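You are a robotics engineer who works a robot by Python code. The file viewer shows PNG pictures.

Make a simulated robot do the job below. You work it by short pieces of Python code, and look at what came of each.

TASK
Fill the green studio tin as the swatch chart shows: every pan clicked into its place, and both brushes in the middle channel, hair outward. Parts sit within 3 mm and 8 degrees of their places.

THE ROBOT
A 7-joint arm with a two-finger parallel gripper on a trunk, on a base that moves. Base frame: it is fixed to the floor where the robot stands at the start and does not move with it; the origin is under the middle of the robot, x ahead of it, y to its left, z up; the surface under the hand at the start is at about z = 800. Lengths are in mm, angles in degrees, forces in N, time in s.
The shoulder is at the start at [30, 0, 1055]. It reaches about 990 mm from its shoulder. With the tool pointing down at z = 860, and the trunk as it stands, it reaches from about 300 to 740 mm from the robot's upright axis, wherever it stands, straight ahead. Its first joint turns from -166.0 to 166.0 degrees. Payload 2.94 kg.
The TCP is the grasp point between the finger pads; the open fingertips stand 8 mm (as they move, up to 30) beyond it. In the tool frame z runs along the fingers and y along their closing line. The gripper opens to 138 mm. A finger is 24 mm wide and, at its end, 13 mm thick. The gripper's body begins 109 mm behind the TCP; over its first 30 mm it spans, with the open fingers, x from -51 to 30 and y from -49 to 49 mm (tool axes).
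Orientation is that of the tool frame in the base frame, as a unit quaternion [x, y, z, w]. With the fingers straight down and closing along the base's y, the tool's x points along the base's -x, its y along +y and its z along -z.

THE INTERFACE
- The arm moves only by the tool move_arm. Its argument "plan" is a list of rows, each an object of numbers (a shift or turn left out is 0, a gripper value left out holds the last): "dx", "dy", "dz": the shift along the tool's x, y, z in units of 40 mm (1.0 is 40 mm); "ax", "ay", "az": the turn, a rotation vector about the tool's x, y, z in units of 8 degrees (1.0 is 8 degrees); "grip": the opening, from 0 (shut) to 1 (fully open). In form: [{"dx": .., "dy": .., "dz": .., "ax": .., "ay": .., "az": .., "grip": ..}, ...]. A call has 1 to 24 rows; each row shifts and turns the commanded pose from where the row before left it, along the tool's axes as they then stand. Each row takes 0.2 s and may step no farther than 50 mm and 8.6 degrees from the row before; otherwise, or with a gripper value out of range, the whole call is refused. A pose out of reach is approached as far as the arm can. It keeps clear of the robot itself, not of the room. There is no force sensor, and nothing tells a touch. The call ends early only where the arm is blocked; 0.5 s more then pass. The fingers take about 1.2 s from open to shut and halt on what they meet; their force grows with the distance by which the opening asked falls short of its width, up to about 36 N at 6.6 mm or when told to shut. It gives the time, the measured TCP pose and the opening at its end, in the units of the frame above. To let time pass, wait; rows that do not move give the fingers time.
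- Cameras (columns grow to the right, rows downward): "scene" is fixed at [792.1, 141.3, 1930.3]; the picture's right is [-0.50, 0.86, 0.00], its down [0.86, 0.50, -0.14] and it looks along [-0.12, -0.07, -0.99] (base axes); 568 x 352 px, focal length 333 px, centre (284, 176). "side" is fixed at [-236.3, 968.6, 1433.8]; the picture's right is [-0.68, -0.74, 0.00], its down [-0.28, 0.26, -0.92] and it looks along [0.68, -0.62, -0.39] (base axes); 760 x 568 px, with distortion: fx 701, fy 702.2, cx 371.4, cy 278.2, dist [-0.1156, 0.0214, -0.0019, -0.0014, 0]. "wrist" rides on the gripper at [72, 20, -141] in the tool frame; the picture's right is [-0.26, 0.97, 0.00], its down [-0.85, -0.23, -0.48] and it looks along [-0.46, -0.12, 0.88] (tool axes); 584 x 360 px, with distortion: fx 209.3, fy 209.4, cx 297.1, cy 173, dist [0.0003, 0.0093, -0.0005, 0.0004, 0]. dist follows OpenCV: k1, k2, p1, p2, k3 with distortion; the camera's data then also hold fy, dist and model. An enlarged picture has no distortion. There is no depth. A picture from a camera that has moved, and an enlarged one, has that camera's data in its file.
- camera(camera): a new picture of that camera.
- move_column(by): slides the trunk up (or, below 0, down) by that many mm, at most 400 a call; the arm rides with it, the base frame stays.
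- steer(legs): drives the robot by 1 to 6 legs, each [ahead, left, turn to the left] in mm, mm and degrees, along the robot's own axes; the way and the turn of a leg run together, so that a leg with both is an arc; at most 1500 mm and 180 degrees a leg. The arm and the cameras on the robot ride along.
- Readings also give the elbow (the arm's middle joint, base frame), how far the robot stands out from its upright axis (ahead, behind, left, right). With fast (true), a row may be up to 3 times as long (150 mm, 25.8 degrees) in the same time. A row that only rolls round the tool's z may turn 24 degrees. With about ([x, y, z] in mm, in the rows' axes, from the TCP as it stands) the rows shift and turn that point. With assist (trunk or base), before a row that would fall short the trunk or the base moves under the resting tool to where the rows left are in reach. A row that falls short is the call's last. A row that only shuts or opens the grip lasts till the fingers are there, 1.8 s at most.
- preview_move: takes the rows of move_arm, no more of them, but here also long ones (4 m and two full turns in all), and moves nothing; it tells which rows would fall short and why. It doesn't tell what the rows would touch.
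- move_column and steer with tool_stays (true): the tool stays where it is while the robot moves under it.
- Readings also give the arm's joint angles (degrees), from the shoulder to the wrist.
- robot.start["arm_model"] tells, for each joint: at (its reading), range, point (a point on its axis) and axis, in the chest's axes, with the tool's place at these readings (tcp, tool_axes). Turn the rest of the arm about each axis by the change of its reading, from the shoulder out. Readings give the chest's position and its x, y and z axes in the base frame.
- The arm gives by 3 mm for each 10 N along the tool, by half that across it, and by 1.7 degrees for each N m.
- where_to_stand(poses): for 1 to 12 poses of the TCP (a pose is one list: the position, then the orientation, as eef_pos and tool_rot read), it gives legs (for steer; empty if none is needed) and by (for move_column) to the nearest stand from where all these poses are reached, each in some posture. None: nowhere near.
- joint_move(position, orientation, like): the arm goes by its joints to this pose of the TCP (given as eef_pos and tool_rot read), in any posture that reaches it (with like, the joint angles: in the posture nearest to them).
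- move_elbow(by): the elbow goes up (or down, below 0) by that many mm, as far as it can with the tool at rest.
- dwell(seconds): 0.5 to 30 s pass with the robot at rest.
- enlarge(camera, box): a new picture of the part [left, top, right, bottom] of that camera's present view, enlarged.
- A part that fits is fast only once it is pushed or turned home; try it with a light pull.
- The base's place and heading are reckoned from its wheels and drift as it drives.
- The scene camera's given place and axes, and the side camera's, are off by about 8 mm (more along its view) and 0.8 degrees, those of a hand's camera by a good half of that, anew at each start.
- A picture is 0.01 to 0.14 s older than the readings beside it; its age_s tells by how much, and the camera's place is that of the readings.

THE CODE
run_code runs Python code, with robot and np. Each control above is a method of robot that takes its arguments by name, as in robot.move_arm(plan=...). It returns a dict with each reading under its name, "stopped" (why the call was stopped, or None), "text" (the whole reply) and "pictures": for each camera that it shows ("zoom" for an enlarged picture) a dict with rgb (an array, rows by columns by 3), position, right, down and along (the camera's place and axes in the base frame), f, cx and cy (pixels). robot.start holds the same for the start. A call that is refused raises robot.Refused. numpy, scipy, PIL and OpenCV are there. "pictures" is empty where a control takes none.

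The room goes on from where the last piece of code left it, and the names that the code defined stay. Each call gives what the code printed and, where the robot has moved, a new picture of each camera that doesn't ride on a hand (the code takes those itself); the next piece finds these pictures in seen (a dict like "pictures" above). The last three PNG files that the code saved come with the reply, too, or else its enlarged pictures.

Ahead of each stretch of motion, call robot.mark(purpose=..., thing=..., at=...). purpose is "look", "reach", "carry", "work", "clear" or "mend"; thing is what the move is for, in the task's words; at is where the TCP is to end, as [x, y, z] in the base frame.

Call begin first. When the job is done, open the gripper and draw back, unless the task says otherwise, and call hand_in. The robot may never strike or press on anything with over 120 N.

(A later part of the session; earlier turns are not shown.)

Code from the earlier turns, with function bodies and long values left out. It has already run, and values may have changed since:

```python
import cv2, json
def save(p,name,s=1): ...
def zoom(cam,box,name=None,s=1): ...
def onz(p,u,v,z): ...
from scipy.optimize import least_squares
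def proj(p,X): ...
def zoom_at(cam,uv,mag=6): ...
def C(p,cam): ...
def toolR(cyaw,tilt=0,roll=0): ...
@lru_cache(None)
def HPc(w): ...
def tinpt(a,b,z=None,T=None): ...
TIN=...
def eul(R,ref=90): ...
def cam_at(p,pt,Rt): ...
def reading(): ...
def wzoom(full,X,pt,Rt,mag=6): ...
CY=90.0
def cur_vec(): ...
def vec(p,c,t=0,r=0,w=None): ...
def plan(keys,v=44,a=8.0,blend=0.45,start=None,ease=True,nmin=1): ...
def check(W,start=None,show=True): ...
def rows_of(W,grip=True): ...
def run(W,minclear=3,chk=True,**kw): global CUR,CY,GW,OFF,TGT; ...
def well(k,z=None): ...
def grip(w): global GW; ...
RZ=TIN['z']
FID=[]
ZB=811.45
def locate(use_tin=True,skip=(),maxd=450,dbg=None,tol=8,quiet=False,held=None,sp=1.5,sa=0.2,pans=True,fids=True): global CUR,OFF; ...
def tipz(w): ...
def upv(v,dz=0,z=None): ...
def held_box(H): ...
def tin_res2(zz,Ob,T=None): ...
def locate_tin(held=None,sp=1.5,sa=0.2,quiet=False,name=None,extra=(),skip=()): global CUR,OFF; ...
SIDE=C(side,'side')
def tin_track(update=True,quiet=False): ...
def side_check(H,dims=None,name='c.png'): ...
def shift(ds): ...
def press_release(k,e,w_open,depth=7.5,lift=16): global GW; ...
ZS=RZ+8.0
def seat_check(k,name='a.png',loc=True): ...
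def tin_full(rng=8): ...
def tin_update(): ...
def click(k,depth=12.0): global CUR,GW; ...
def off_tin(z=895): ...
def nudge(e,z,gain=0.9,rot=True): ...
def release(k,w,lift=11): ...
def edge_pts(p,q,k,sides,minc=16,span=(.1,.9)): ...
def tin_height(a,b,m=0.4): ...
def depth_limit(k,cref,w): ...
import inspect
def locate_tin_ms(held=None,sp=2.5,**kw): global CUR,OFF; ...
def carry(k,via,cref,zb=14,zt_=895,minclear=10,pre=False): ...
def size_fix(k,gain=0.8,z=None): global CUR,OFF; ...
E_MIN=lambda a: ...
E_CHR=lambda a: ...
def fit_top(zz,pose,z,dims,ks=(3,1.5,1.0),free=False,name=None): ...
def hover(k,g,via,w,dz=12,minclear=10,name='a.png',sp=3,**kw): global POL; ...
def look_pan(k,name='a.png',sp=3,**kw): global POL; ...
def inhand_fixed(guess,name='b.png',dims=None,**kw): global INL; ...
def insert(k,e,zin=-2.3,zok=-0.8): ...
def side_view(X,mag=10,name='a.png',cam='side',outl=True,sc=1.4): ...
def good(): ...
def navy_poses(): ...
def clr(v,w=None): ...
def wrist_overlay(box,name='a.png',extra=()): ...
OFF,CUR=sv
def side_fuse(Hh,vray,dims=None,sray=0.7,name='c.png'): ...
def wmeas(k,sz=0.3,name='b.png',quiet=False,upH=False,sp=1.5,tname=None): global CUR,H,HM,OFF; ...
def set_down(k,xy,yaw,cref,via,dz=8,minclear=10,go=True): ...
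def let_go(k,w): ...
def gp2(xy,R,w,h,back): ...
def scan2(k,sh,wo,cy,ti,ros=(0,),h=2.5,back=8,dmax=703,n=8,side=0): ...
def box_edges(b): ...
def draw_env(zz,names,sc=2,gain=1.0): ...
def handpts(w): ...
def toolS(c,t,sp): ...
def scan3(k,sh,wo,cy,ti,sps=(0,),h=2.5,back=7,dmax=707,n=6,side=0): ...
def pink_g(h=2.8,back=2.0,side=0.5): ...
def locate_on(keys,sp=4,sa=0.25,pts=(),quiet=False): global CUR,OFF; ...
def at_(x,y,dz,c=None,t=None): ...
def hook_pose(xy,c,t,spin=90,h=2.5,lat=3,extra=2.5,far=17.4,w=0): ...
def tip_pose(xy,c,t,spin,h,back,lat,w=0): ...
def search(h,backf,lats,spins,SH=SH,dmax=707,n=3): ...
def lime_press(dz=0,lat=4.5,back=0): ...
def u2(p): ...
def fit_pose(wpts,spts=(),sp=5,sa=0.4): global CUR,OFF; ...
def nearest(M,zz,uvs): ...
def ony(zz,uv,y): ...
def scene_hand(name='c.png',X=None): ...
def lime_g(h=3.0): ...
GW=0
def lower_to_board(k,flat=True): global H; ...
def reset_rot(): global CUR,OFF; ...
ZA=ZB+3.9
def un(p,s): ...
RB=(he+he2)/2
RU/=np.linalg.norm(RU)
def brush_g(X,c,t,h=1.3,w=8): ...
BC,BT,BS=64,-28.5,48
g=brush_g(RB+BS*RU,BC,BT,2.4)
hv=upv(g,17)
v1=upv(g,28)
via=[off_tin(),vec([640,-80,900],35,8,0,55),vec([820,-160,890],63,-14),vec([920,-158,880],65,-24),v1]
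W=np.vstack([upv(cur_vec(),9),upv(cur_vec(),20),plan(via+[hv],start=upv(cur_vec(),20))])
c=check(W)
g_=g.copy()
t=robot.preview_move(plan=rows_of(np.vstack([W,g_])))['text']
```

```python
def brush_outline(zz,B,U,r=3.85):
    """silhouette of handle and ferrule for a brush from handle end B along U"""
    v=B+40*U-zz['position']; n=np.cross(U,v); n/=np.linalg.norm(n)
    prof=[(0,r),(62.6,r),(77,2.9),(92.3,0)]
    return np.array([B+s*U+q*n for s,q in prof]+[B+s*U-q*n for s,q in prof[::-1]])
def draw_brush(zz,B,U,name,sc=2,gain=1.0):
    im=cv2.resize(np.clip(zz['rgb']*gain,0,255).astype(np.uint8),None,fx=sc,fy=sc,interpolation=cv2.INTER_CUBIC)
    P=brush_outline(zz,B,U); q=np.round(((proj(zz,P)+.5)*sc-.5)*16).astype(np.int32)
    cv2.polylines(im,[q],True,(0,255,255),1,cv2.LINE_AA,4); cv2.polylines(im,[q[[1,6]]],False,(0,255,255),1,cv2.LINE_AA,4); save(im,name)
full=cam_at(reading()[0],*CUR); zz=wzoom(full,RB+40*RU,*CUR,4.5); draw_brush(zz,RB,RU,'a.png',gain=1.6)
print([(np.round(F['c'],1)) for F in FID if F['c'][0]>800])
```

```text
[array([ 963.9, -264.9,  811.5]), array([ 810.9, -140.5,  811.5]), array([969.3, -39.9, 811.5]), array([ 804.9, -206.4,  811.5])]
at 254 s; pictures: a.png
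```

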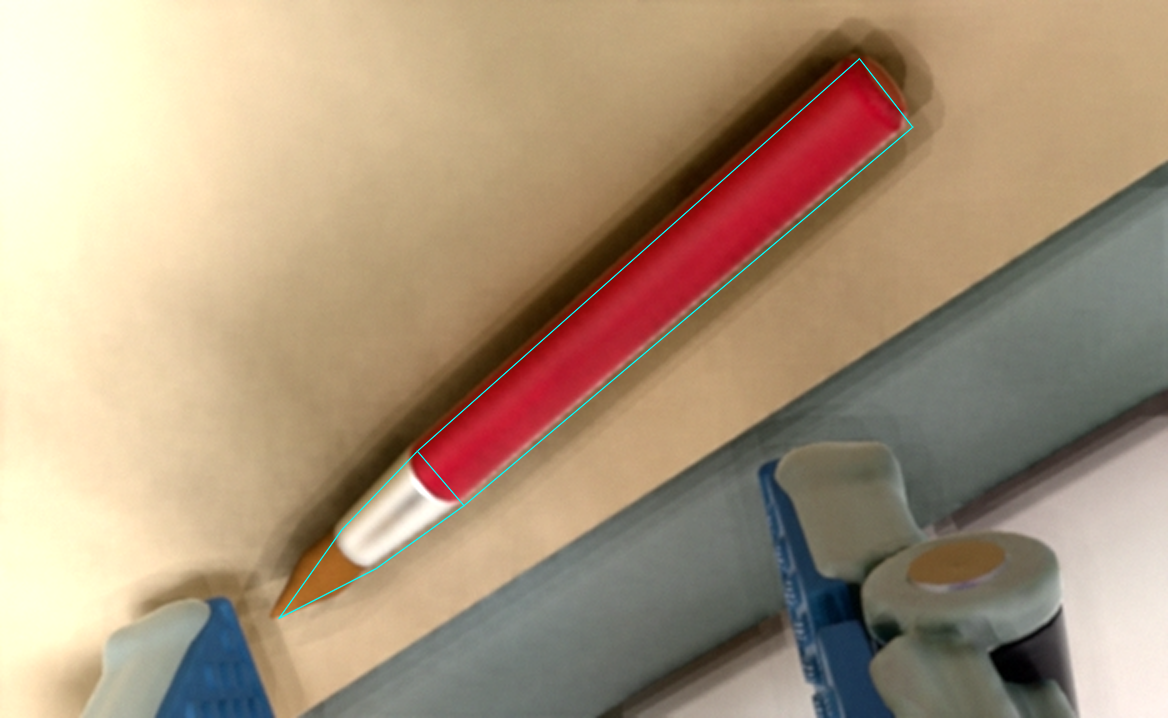

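```python
RB=RB+[-0.6,-0.2,0]; g=brush_g(RB+BS*RU,BC,BT,2.7); g[3:6]=cur_vec()[3:6]; g[6]=GW; c0=cur_vec()
m1=upv(g,11); m1[:2]=c0[:2]*.3+g[:2]*.7
run(np.array([m1,upv(g,5.5),upv(g,1.5),g]),minclear=10); full=locate(use_tin=False,sp=1.5,sa=0.2); print(cur_vec()-g)
print('lowest tip',(HPc(55)@CUR[1].T+CUR[0])[:,2].min()-ZB)
zz=wzoom(full,RB+45*RU,*CUR,4.5); draw_brush(zz,RB,RU,'a.png',gain=1.6)
```

```text
check rows 4 {'chart': 16.2, 'wallB': 31.7} low 812.9 ik 0.0 d 699..702 q [  0.  70. -12.  34.   0.  49.  24.]
t=255.6 [978.5, -102.9, 845.4] w 55.1 q [  0  71 -12  35   0  49  24] 
  reading-target [ 0.96 -1.28  0.44 -0.07 -0.09 -0.4 ]
  located [ 980.57 -106.17  844.99] [ 64.16 -28.53   0.  ] shift [ 0.47 -1.27  0.17] sd [0.44 0.27 0.52] [] fid 2 tin [] rms 0.08
[ 0.47 -1.27  0.17 -0.02  0.01 -0.03  0.  ]
lowest tip 1.682500979655856
at 256 s; pictures: scene, side, a.png
```

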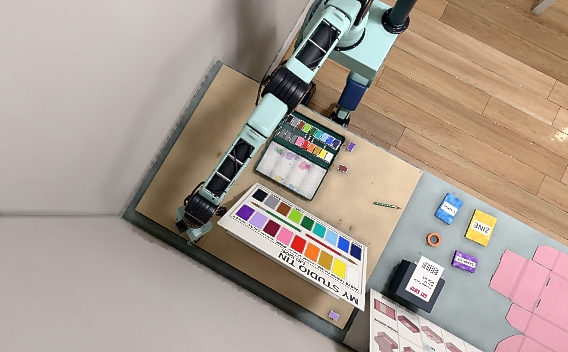

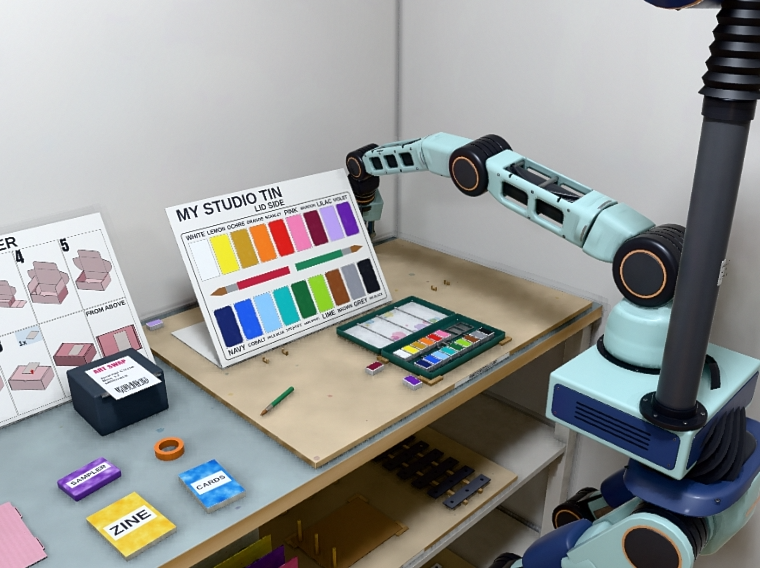

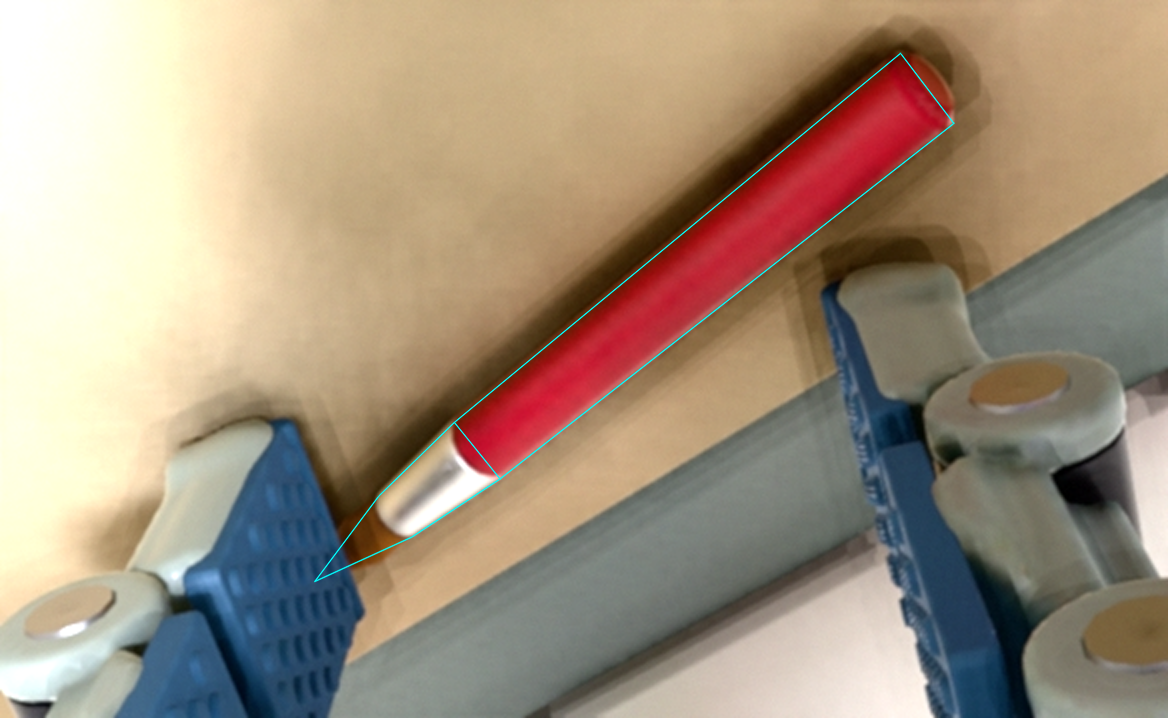

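```python
c0=cur_vec(); W=[]
for w_,dz in ((42,0),(30,-0.3),(20,-0.9),(12,-1.6)):
    v=upv(c0,dz); v[6]=w_; W.append(v)
run(np.array(W),chk=False); grip(0)
full=locate(use_tin=False,sp=1.5,sa=0.2); zz=wzoom(full,CUR[0]+CUR[1]@[12,0,26],*CUR,3.5); ZBR=zz; save(np.clip(zz['rgb']*1.5,0,255).astype(np.uint8),'a.png',2); Z3=scene_hand()
print('lowest tip',(HPc(8)@CUR[1].T+CUR[0])[:,2].min()-ZB)
```

```text
t=257.5 [978.9, -105.1, 844.7] w 11.8 q [  0  71 -12  36   0  48  24] 
  reading-target [-1.68  1.16  1.41  0.17 -0.24  0.28]
t=258.3 [979.1, -104.6, 844.2] w 7.8 q [  0  70 -12  36   0  48  24] 
  located [ 980.22 -106.06  843.47] [ 64.35 -28.7    0.03] shift [-1.62 -0.46  0.9 ] sd [0.48 0.27 0.55] [] fid 2 tin [] rms 0.14
lowest tip 1.3535216667166878
at 258 s; pictures: scene, side, a.png, c.png
```

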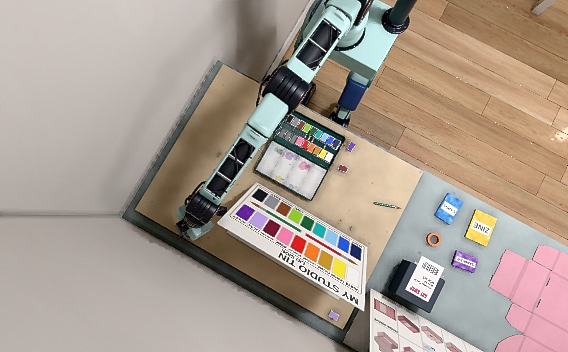

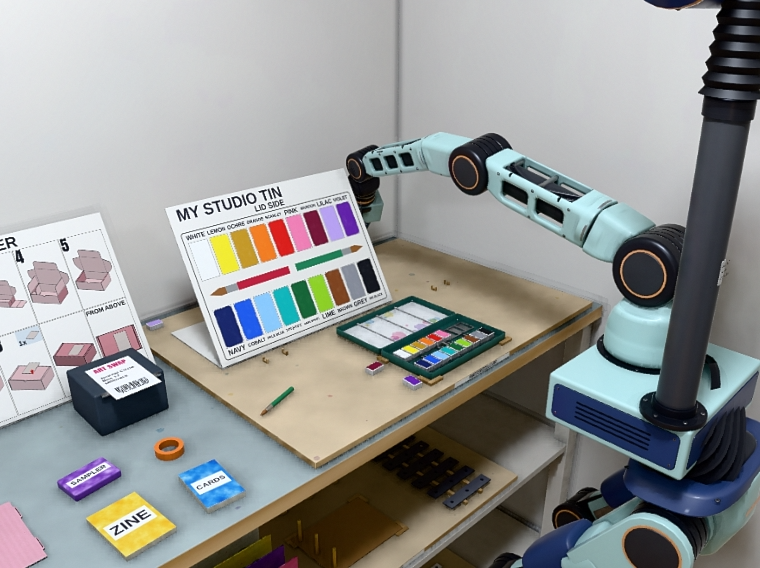

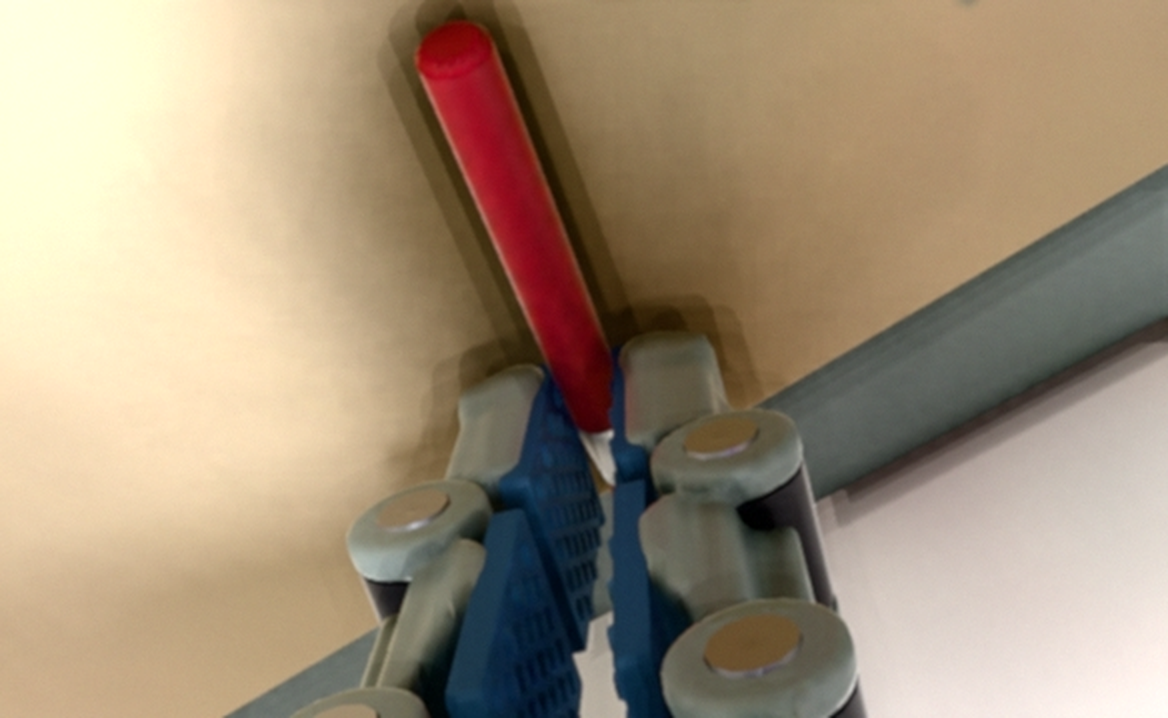

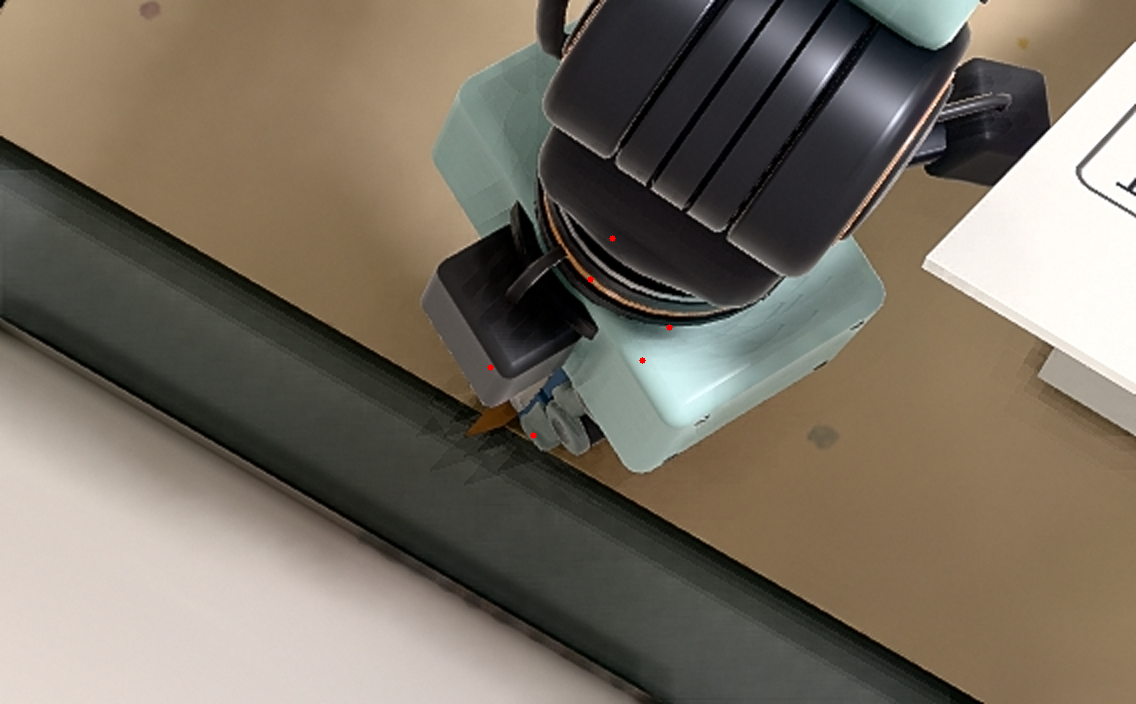

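```python
he=onz(ZBR,*u2((454,49)),ZA); fj=onz(ZBR,*u2((595,431)),ZA+3.8); 
a=onz(ZBR,*u2(((532+601)/2,(330+312)/2)),ZA)
print(CUR[1].T@(he-CUR[0]),CUR[1].T@(a-CUR[0]),CUR[1].T@(fj-[0,0,3.8]-CUR[0]),np.linalg.norm((fj-he)[:2]))
U=(a-he)/np.linalg.norm(a-he); print(np.degrees(np.arctan2(U[1],U[0])),CY-90)
draw_brush(ZBR,he,U,'a.png',gain=1.5)
HB=(CUR[1].T@(he-CUR[0]),CUR[1].T@U,CUR[1].T@np.array([0,0,1.])); print(HB)
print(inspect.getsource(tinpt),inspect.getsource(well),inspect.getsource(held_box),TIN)
```

```text
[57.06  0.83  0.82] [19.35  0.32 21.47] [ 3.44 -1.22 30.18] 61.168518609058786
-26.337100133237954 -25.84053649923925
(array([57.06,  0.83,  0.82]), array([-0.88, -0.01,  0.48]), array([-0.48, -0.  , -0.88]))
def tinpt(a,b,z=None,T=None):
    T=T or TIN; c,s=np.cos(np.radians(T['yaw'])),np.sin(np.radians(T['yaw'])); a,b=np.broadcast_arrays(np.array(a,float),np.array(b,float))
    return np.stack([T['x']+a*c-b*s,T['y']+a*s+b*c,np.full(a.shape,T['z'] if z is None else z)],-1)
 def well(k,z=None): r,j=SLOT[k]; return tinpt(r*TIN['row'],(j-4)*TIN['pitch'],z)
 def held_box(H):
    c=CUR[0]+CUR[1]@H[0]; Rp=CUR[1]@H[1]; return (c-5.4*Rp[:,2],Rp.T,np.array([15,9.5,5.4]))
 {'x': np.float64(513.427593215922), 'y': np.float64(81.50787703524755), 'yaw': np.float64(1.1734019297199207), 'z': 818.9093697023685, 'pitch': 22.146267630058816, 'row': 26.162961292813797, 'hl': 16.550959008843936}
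at 258 s; pictures: a.png
```

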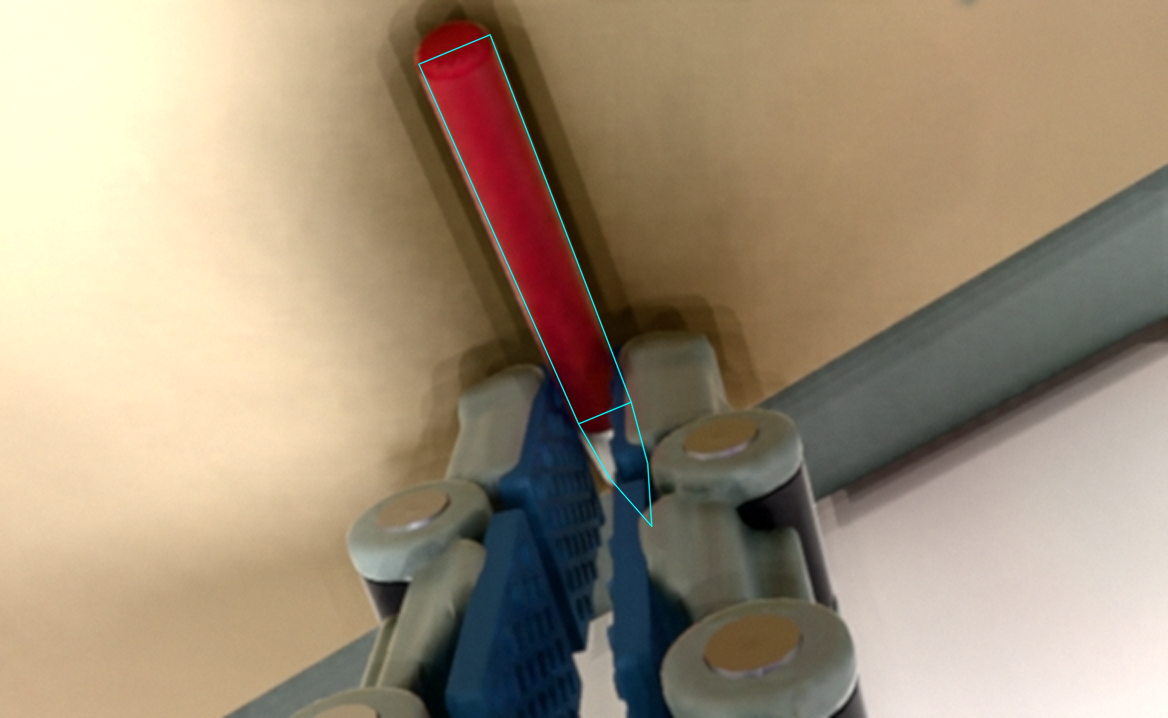

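```python
HB=(np.array([57.06,0.7,0.82]),np.array([-0.877,-0.013,0.480])/np.linalg.norm([-0.877,-0.013,0.480]))
def brush_pose(sg,cref,pitch=7,lift=0.7,ty0=4.0,t0=None):
    """tool vec with the held brush along the channel (hair toward sg*y), handle end lowered by pitch; lowest fingertip `lift` above the pan rims"""
    b=np.array([-np.sin(np.radians(TIN['yaw'])),np.cos(np.radians(TIN['yaw'])),0])*sg; Uw=b*np.cos(np.radians(pitch))+[0,0,np.sin(np.radians(pitch))]
    x=least_squares(lambda x:toolR(x[0],x[1],0)@HB[1]-Uw,[cref,eul(CUR[1],CY)[1] if t0 is None else t0]).x; R=toolR(x[0],x[1],0)
    low=min((R@[sx*12,sy*10,tipz(8)])[2] for sx in (1,-1) for sy in (1,-1)); p=tinpt(0,sg*ty0)-R@HB[0]; p[2]=ZS+0.35+lift-low
    return vec(p,x[0],x[1])
def brush_now(): return CUR[0]+CUR[1]@HB[0],CUR[1]@HB[1]
def tin_xy(X):
    c,s=np.cos(np.radians(TIN['yaw'])),np.sin(np.radians(TIN['yaw'])); d=X[:2]-[TIN['x'],TIN['y']]; return np.array([d[0]*c+d[1]*s,-d[0]*s+d[1]*c,X[2]-RZ])
tg=brush_pose(1,181); R=toolR(*tg[3:6]); print(tg,[tin_xy(tg[:3]+R@(HB[0]+s*HB[1])) for s in (0,10,57,92)])
c0=cur_vec(); v1=upv(c0,16); v1[:2]+=[-2,-14]; v2=upv(c0,34); v2[:2]+=[-25,-42]
via=[v1,v2,vec([850,-150,890],78,-27),vec([690,-80,900],118,-27),vec([575,50,902],158,-31),upv(tg,36)]
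W=plan(via+[upv(tg,17)]); c=check(W); t=robot.preview_move(plan=rows_of(W)[:24])['text']; print(t)
if c>12 and 'every row' in t:
    robot.mark(purpose='carry',thing='red brush',at=list(tg[:3])); run(W,minclear=12)
    tin_update(); full=locate(use_tin=True,sp=4,sa=0.3,tol=14); save(full,'a.png',1.8); B,U=brush_now(); print(tin_xy(B),tin_xy(B+92*U))
    z=C(zoom_at('side',proj(SIDE,B+45*U)[0],8),'side'); draw_brush(z,B,U,'c.png',1.5)
```

```text
[512.51 131.37 858.01 181.92 -35.69   0.      nan] [array([0.  , 4.  , 5.15]), array([ 0.  , 13.93,  6.37]), array([ 0.  , 60.58, 12.09]), array([ 0.  , 95.31, 16.36])]
check rows 19 {'chart': 15.6, 'wallB': 49.4} low 821.7 ik 0.0 d 354..696 q [ 60.  36.  65. 132.   6.  32. -96.]
every row is in reach
check rows 19 {'chart': 15.6, 'wallB': 49.4} low 821.7 ik 0.0 d 354..696 q [ 60.  36.  65. 132.   6.  32. -96.]
t=262.6 [512.2, 134.4, 876.6] w 7.8 q [ 60  37  65 132   5  32 -94] 
  reading-target [-3.3  -3.21 -1.88 -0.79 -0.1  -0.52]
  located [512.19 132.93 876.39] [180.73 -35.44  -1.05] shift [-0.32  1.56  1.38] sd [0.11 0.18 0.23] ['scarlet', 'dgreen', 'orange', 'turq', 'ochre', 'pblue', 'pink', 'lime'] fid 3 tin [] rms 0.71
[-1.12  5.37 23.74] [-0.13 96.73 34.54]
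at 263 s; pictures: scene, side, a.png, c.png
```

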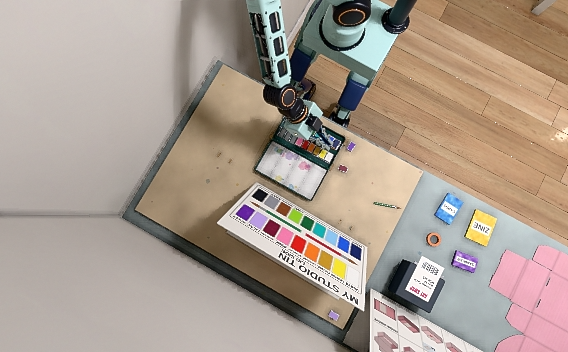

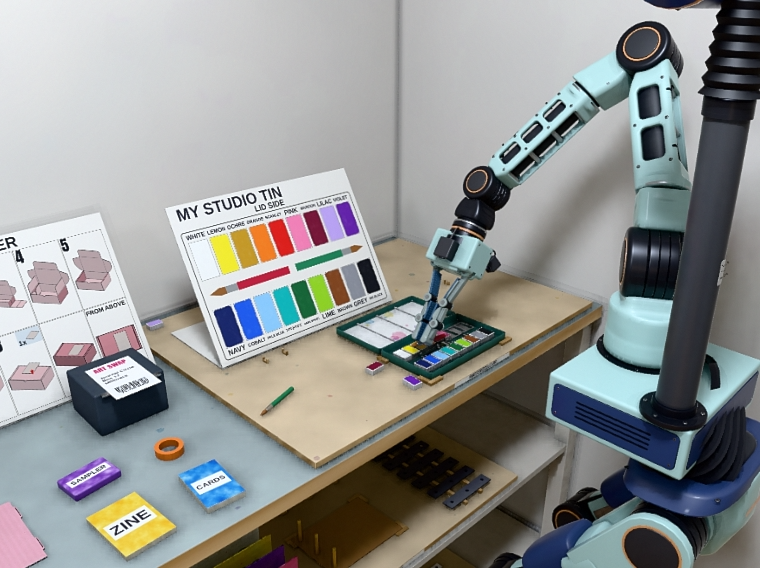

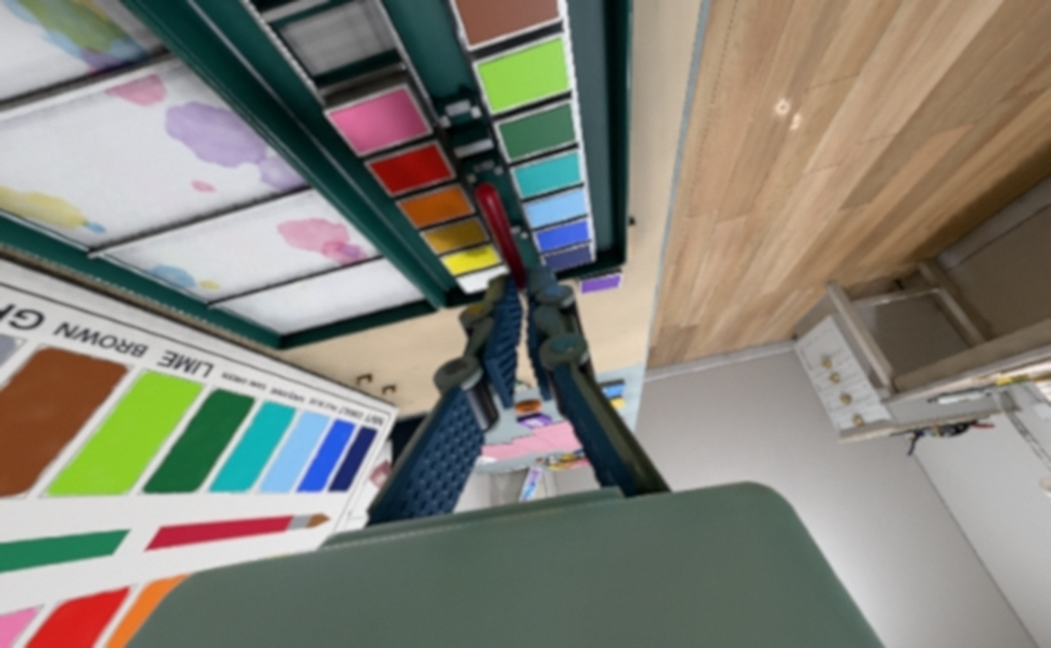

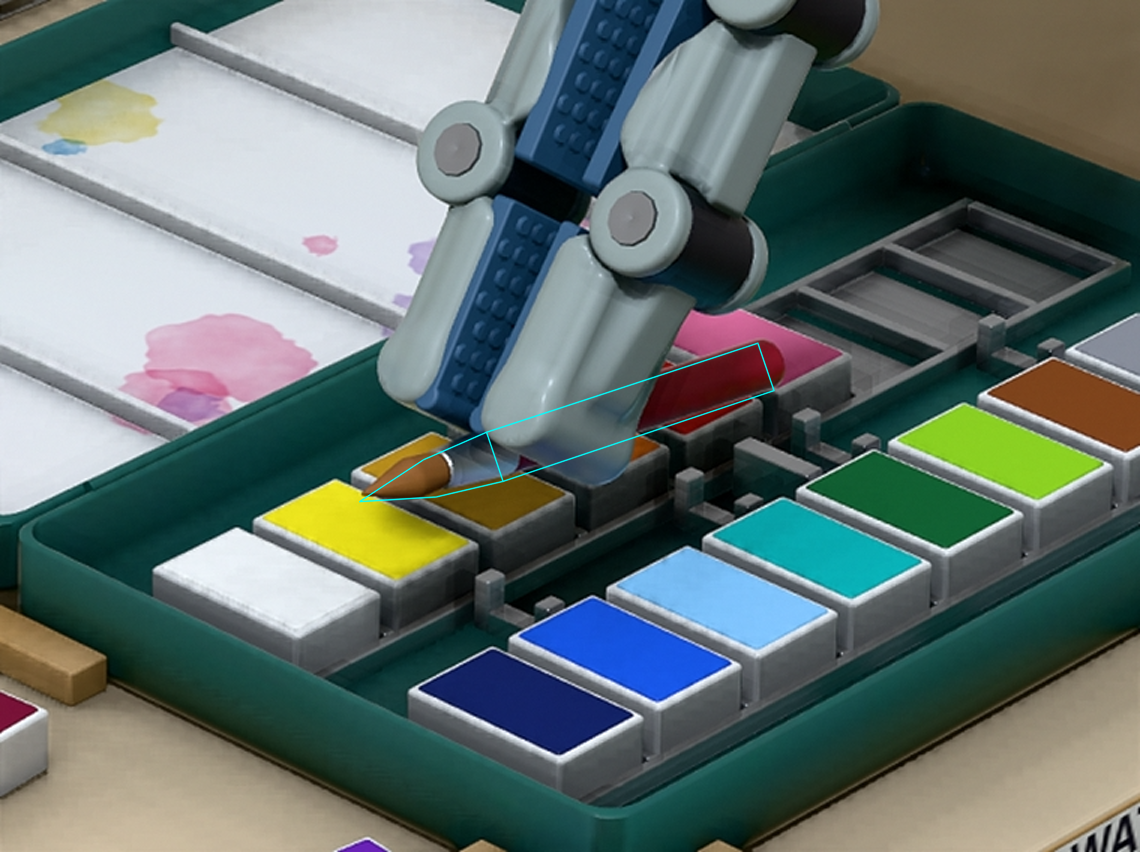

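```python
def brush_down(sg,cref,lift=1.5,**kw):
    tg=brush_pose(sg,cref,lift=lift,**kw); tg[5]=cur_vec()[5]; R=toolR(*tg[3:6]); tg[:2]=(tinpt(0,sg*kw.get('ty0',4.0))-R@HB[0])[:2]; tg[6]=GW; c0=cur_vec(); W=[]
    for a,b in ((.7,.3),(1,.62),(1,.88),(1,1)):
        v=c0+(tg-c0)*a; v[2]=c0[2]+(tg[2]-c0[2])*b; W.append(v)
    run(np.array(W),chk=False); brush_look()
def brush_look():
    tin_update(); full=locate(use_tin=True,sp=2,sa=0.25); B,U=brush_now(); print(tin_xy(B),tin_xy(B+92*U),'tips over rims %.1f'%((HPc(8)@CUR[1].T+CUR[0])[:,2].min()-ZS-.35))
    draw_brush(C(zoom_at('side',proj(SIDE,B+45*U)[0],8),'side'),B,U,'c.png',1.5); draw_brush(wzoom(full,B+22*U,*CUR,3.5),B,U,'a.png',2,1.3)
brush_down(1,181)
```

```text
t=263.7 [513.1, 133.9, 863.1] w 7.8 q [ 57  39  62 131   3  31 -95] 
  reading-target [0.66 0.47 3.18 0.06 0.14 0.01]
  tin moved [-0.35 -0.22  0.08] 82
  located [512.66 132.1  861.52] [181.97 -35.55  -1.04] shift [0.23 0.68 2.71] sd [0.13 0.25 0.28] ['scarlet', 'dgreen', 'orange', 'turq', 'ochre', 'pblue', 'pink', 'lime'] fid 2 tin [] rms 0.82
[0.69 4.8  8.79] [-0.15 96.14 19.75] tips over rims 3.9
at 264 s; pictures: scene, side, c.png, a.png
```

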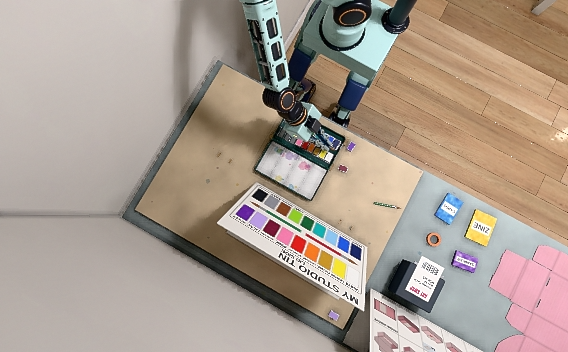

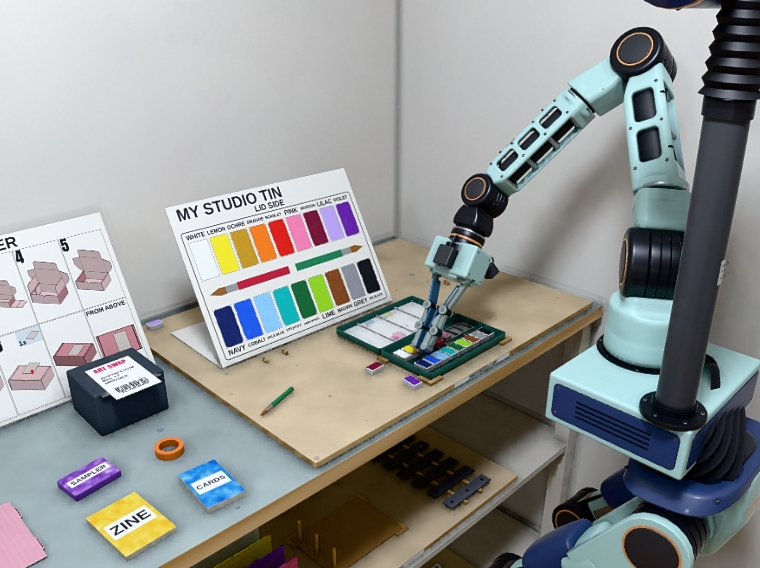

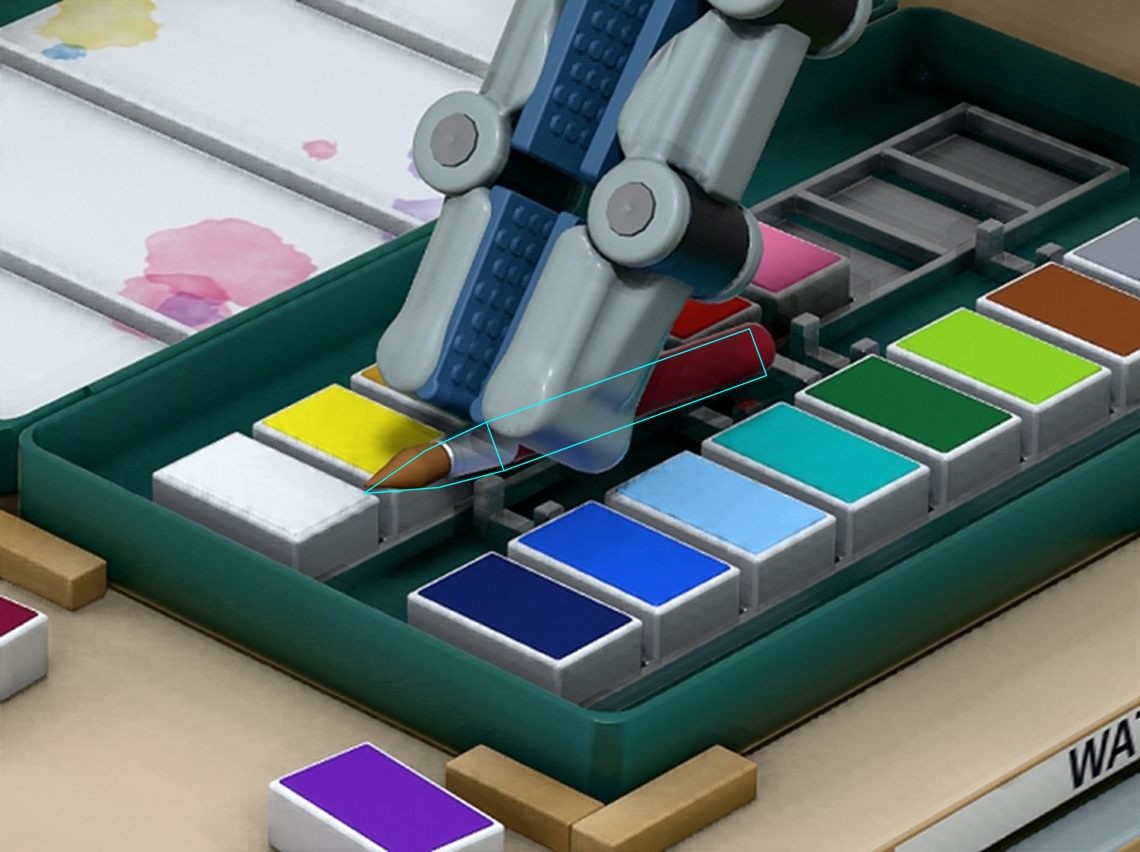

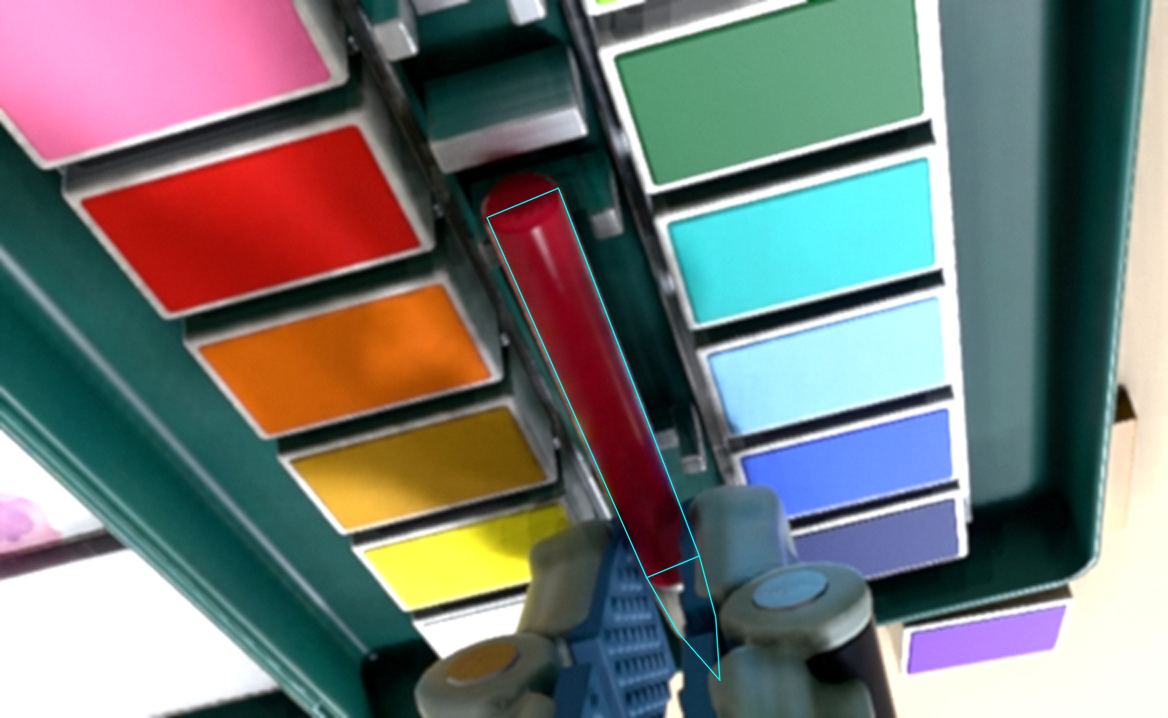

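```python
c0=cur_vec(); tg=upv(c0,-3.3); tg[:2]+=[-0.5,-0.6]
run(np.array([(c0+tg)/2,tg]),chk=False); brush_look()
```

```text
t=264.3 [513.1, 134.9, 858.8] w 7.8 q [ 57  40  62 131   2  30 -95] 
  reading-target [ 0.85  1.31 -1.03  0.03  0.22  0.04]
  located [512.88 132.41 858.12] [181.87 -35.44  -1.09] shift [ 0.72  0.91 -0.11] sd [0.14 0.27 0.29] ['scarlet', 'dgreen', 'orange', 'turq', 'ochre', 'pblue', 'pink', 'lime'] fid 2 tin [] rms 0.85
[0.81 5.04 5.47] [ 0.08 96.4  16.26] tips over rims 0.5
at 264 s; pictures: scene, side, c.png, a.png
```

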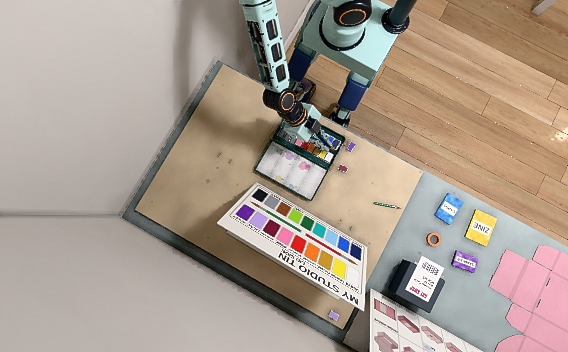

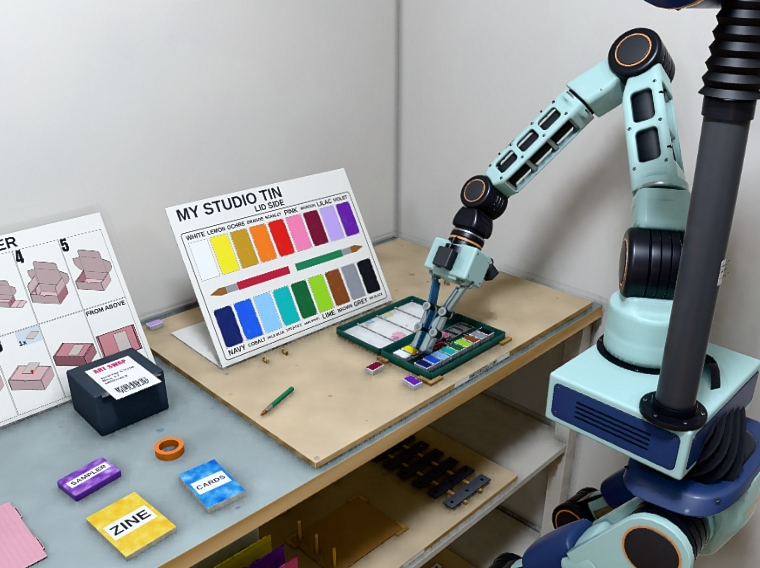

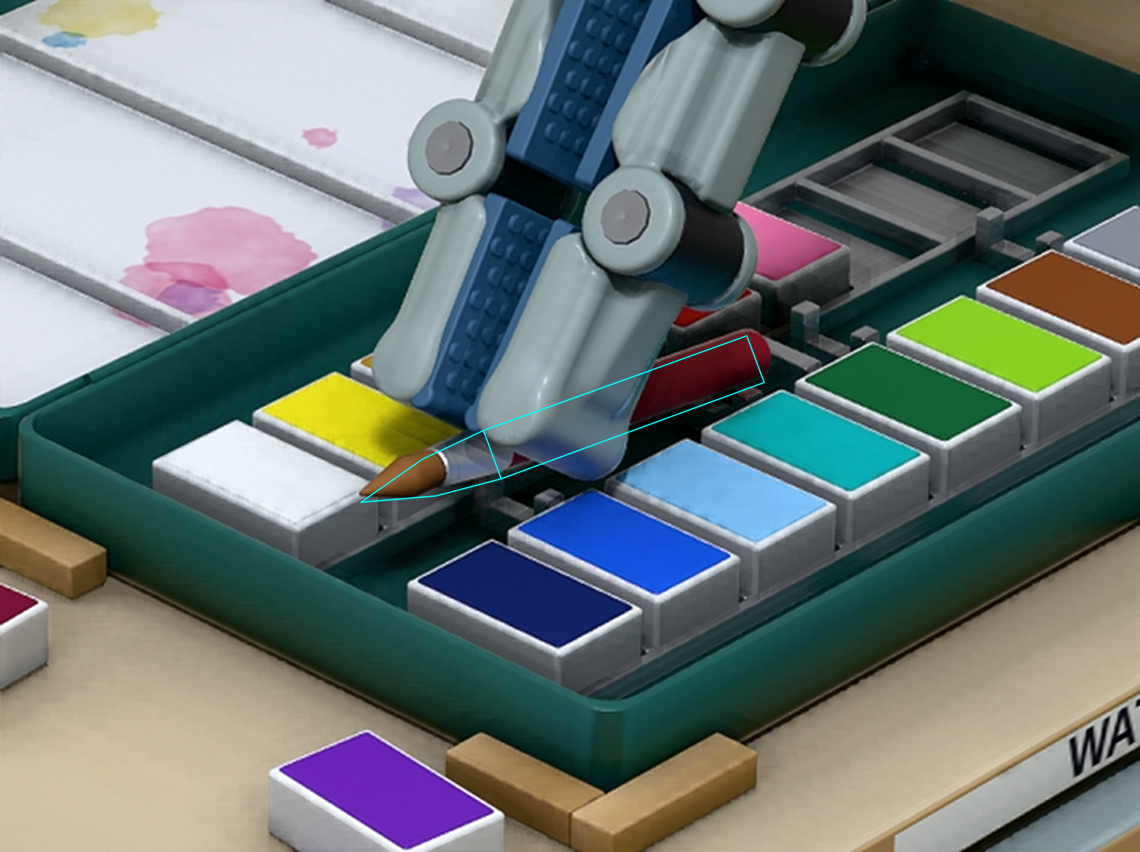

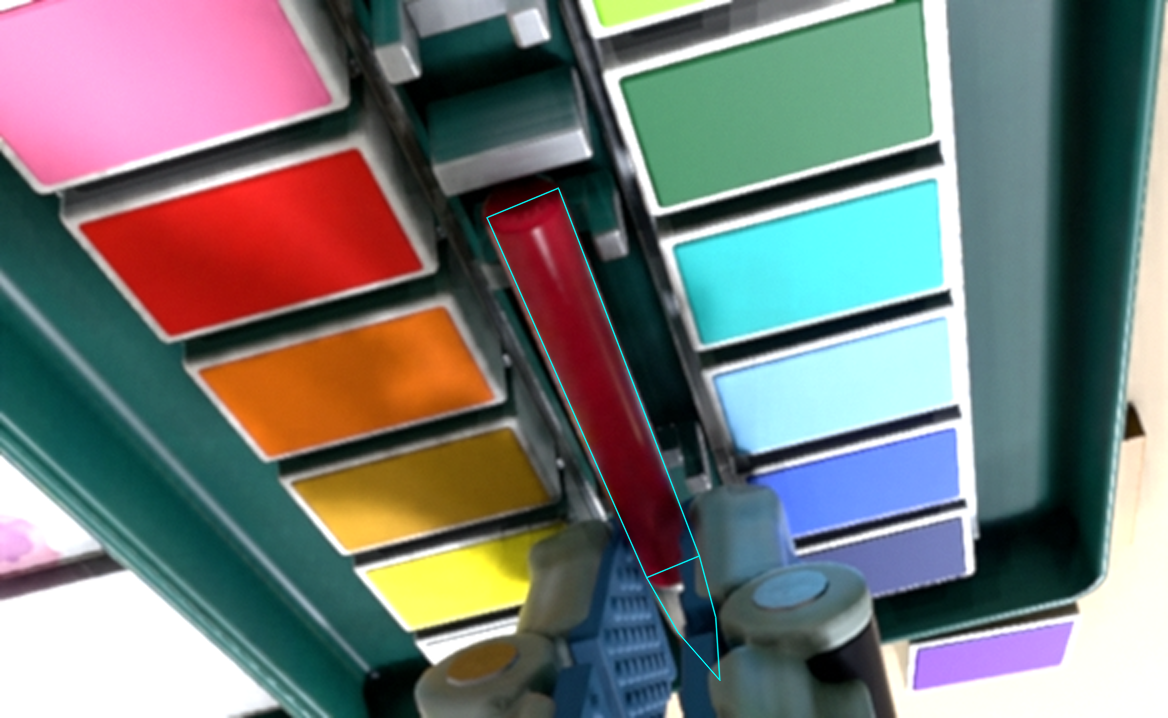

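```python
robot.mark(purpose='clear',thing='red brush',at=list(CUR[0]+[0,0,30]))
grip(12.5); c0=cur_vec(); run(np.array([upv(c0,6),upv(c0,20),upv(c0,30)]),chk=False)
tin_update(); full=locate(use_tin=True,sp=2.5,sa=0.25)
b_=tinpt(0,1)-tinpt(0,0); B=tinpt(0,4.0,RZ+4.1)
draw_brush(C(zoom_at('side',proj(SIDE,B+45*b_)[0],8),'side'),B,b_,'c.png',1.5); draw_brush(wzoom(full,B+35*b_,*CUR,3.8),B,b_,'a.png',2,1.3)
```

```text
t=264.8 [513.0, 134.4, 859.1] w 12.7 q [ 57  40  62 131   2  30 -95] 
t=265.9 [510.9, 133.3, 889.0] w 12.7 q [ 61  36  67 131   5  35 -95] 
  reading-target [-0.24 -2.17  0.43  0.41 -0.05  0.03]
  tin moved [ 0.47  0.49 -0.  ] 90
  tin moved [-0.12 -0.2  -0.03] 85
  located [511.68 132.36 888.02] [182.39 -35.34  -1.01] shift [-1.2  -0.05 -0.1 ] sd [0.1  0.16 0.22] ['lemon', 'cobalt', 'scarlet', 'dgreen', 'orange', 'turq', 'ochre', 'pblue', 'pink', 'lime'] fid 4 tin [] rms 0.79
at 266 s; pictures: scene, side, c.png, a.png
```

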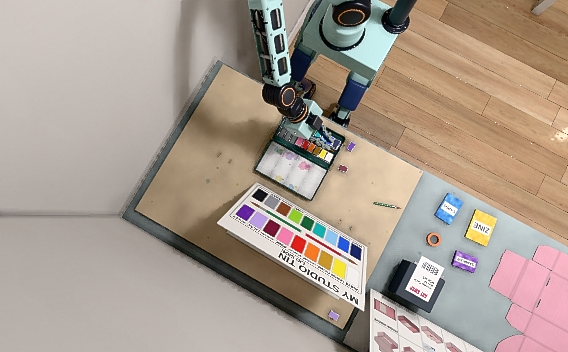

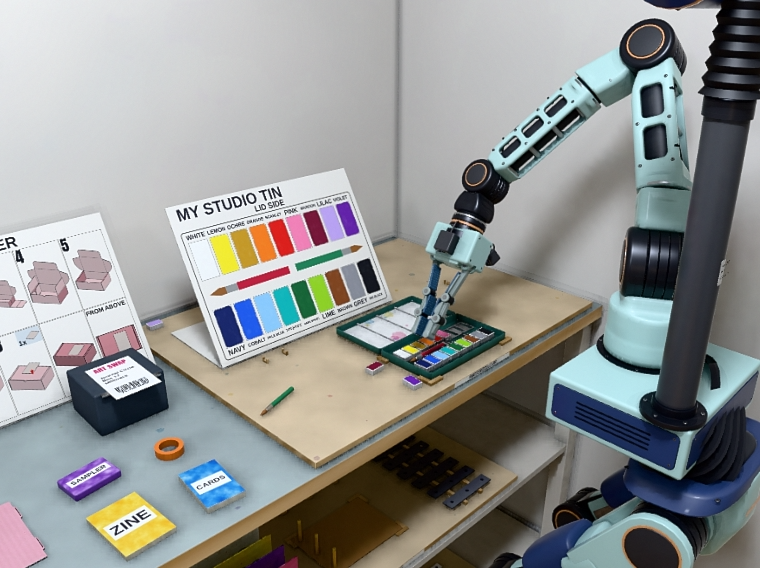

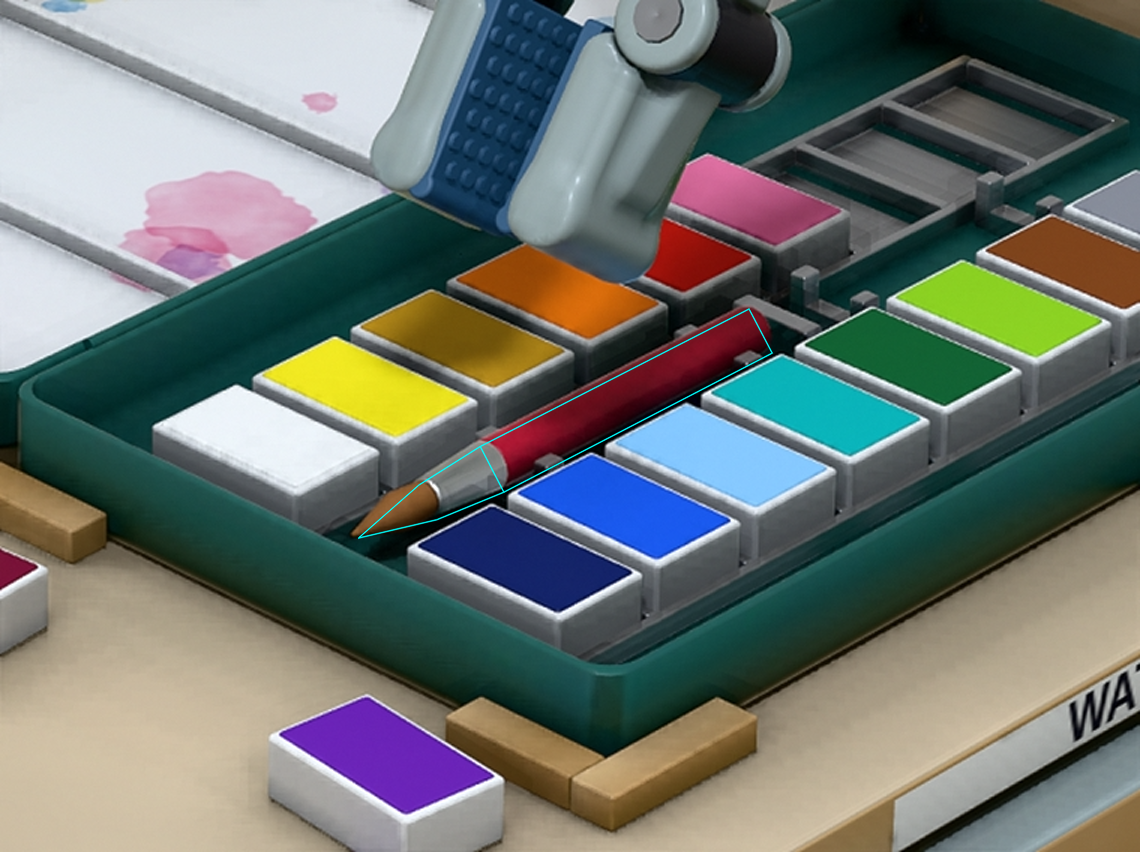

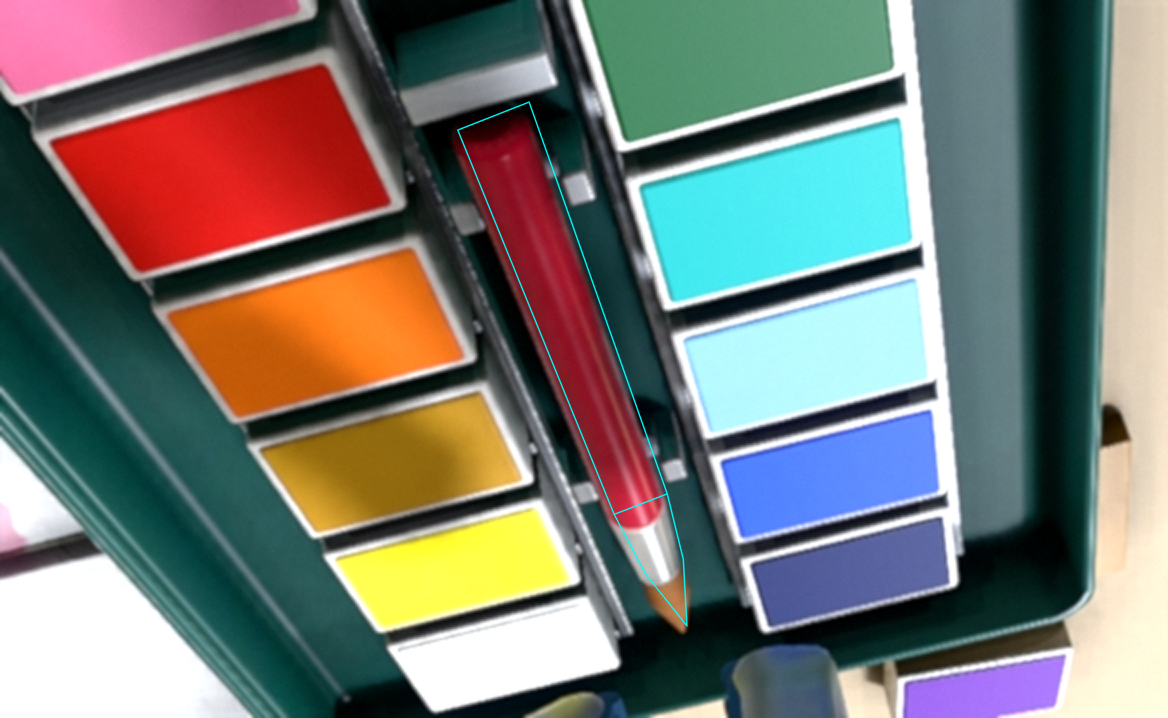

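```python
z=C(zoom('side',[60,170,300,400]),'side'); save(draw_env(z,['chart','cbase','sign2','printer','ribL'],1.6),'a.png')
z=C(zoom('scene',[300,235,470,345]),'scene'); save(draw_env(z,['chart','cbase','sign2','printer','ribL'],2),'b.png')
z=zoom('side',[280,330,700,568]); save(z,'c.png',1.5)
```

```text
at 266 s; pictures: a.png, b.png, c.png
```

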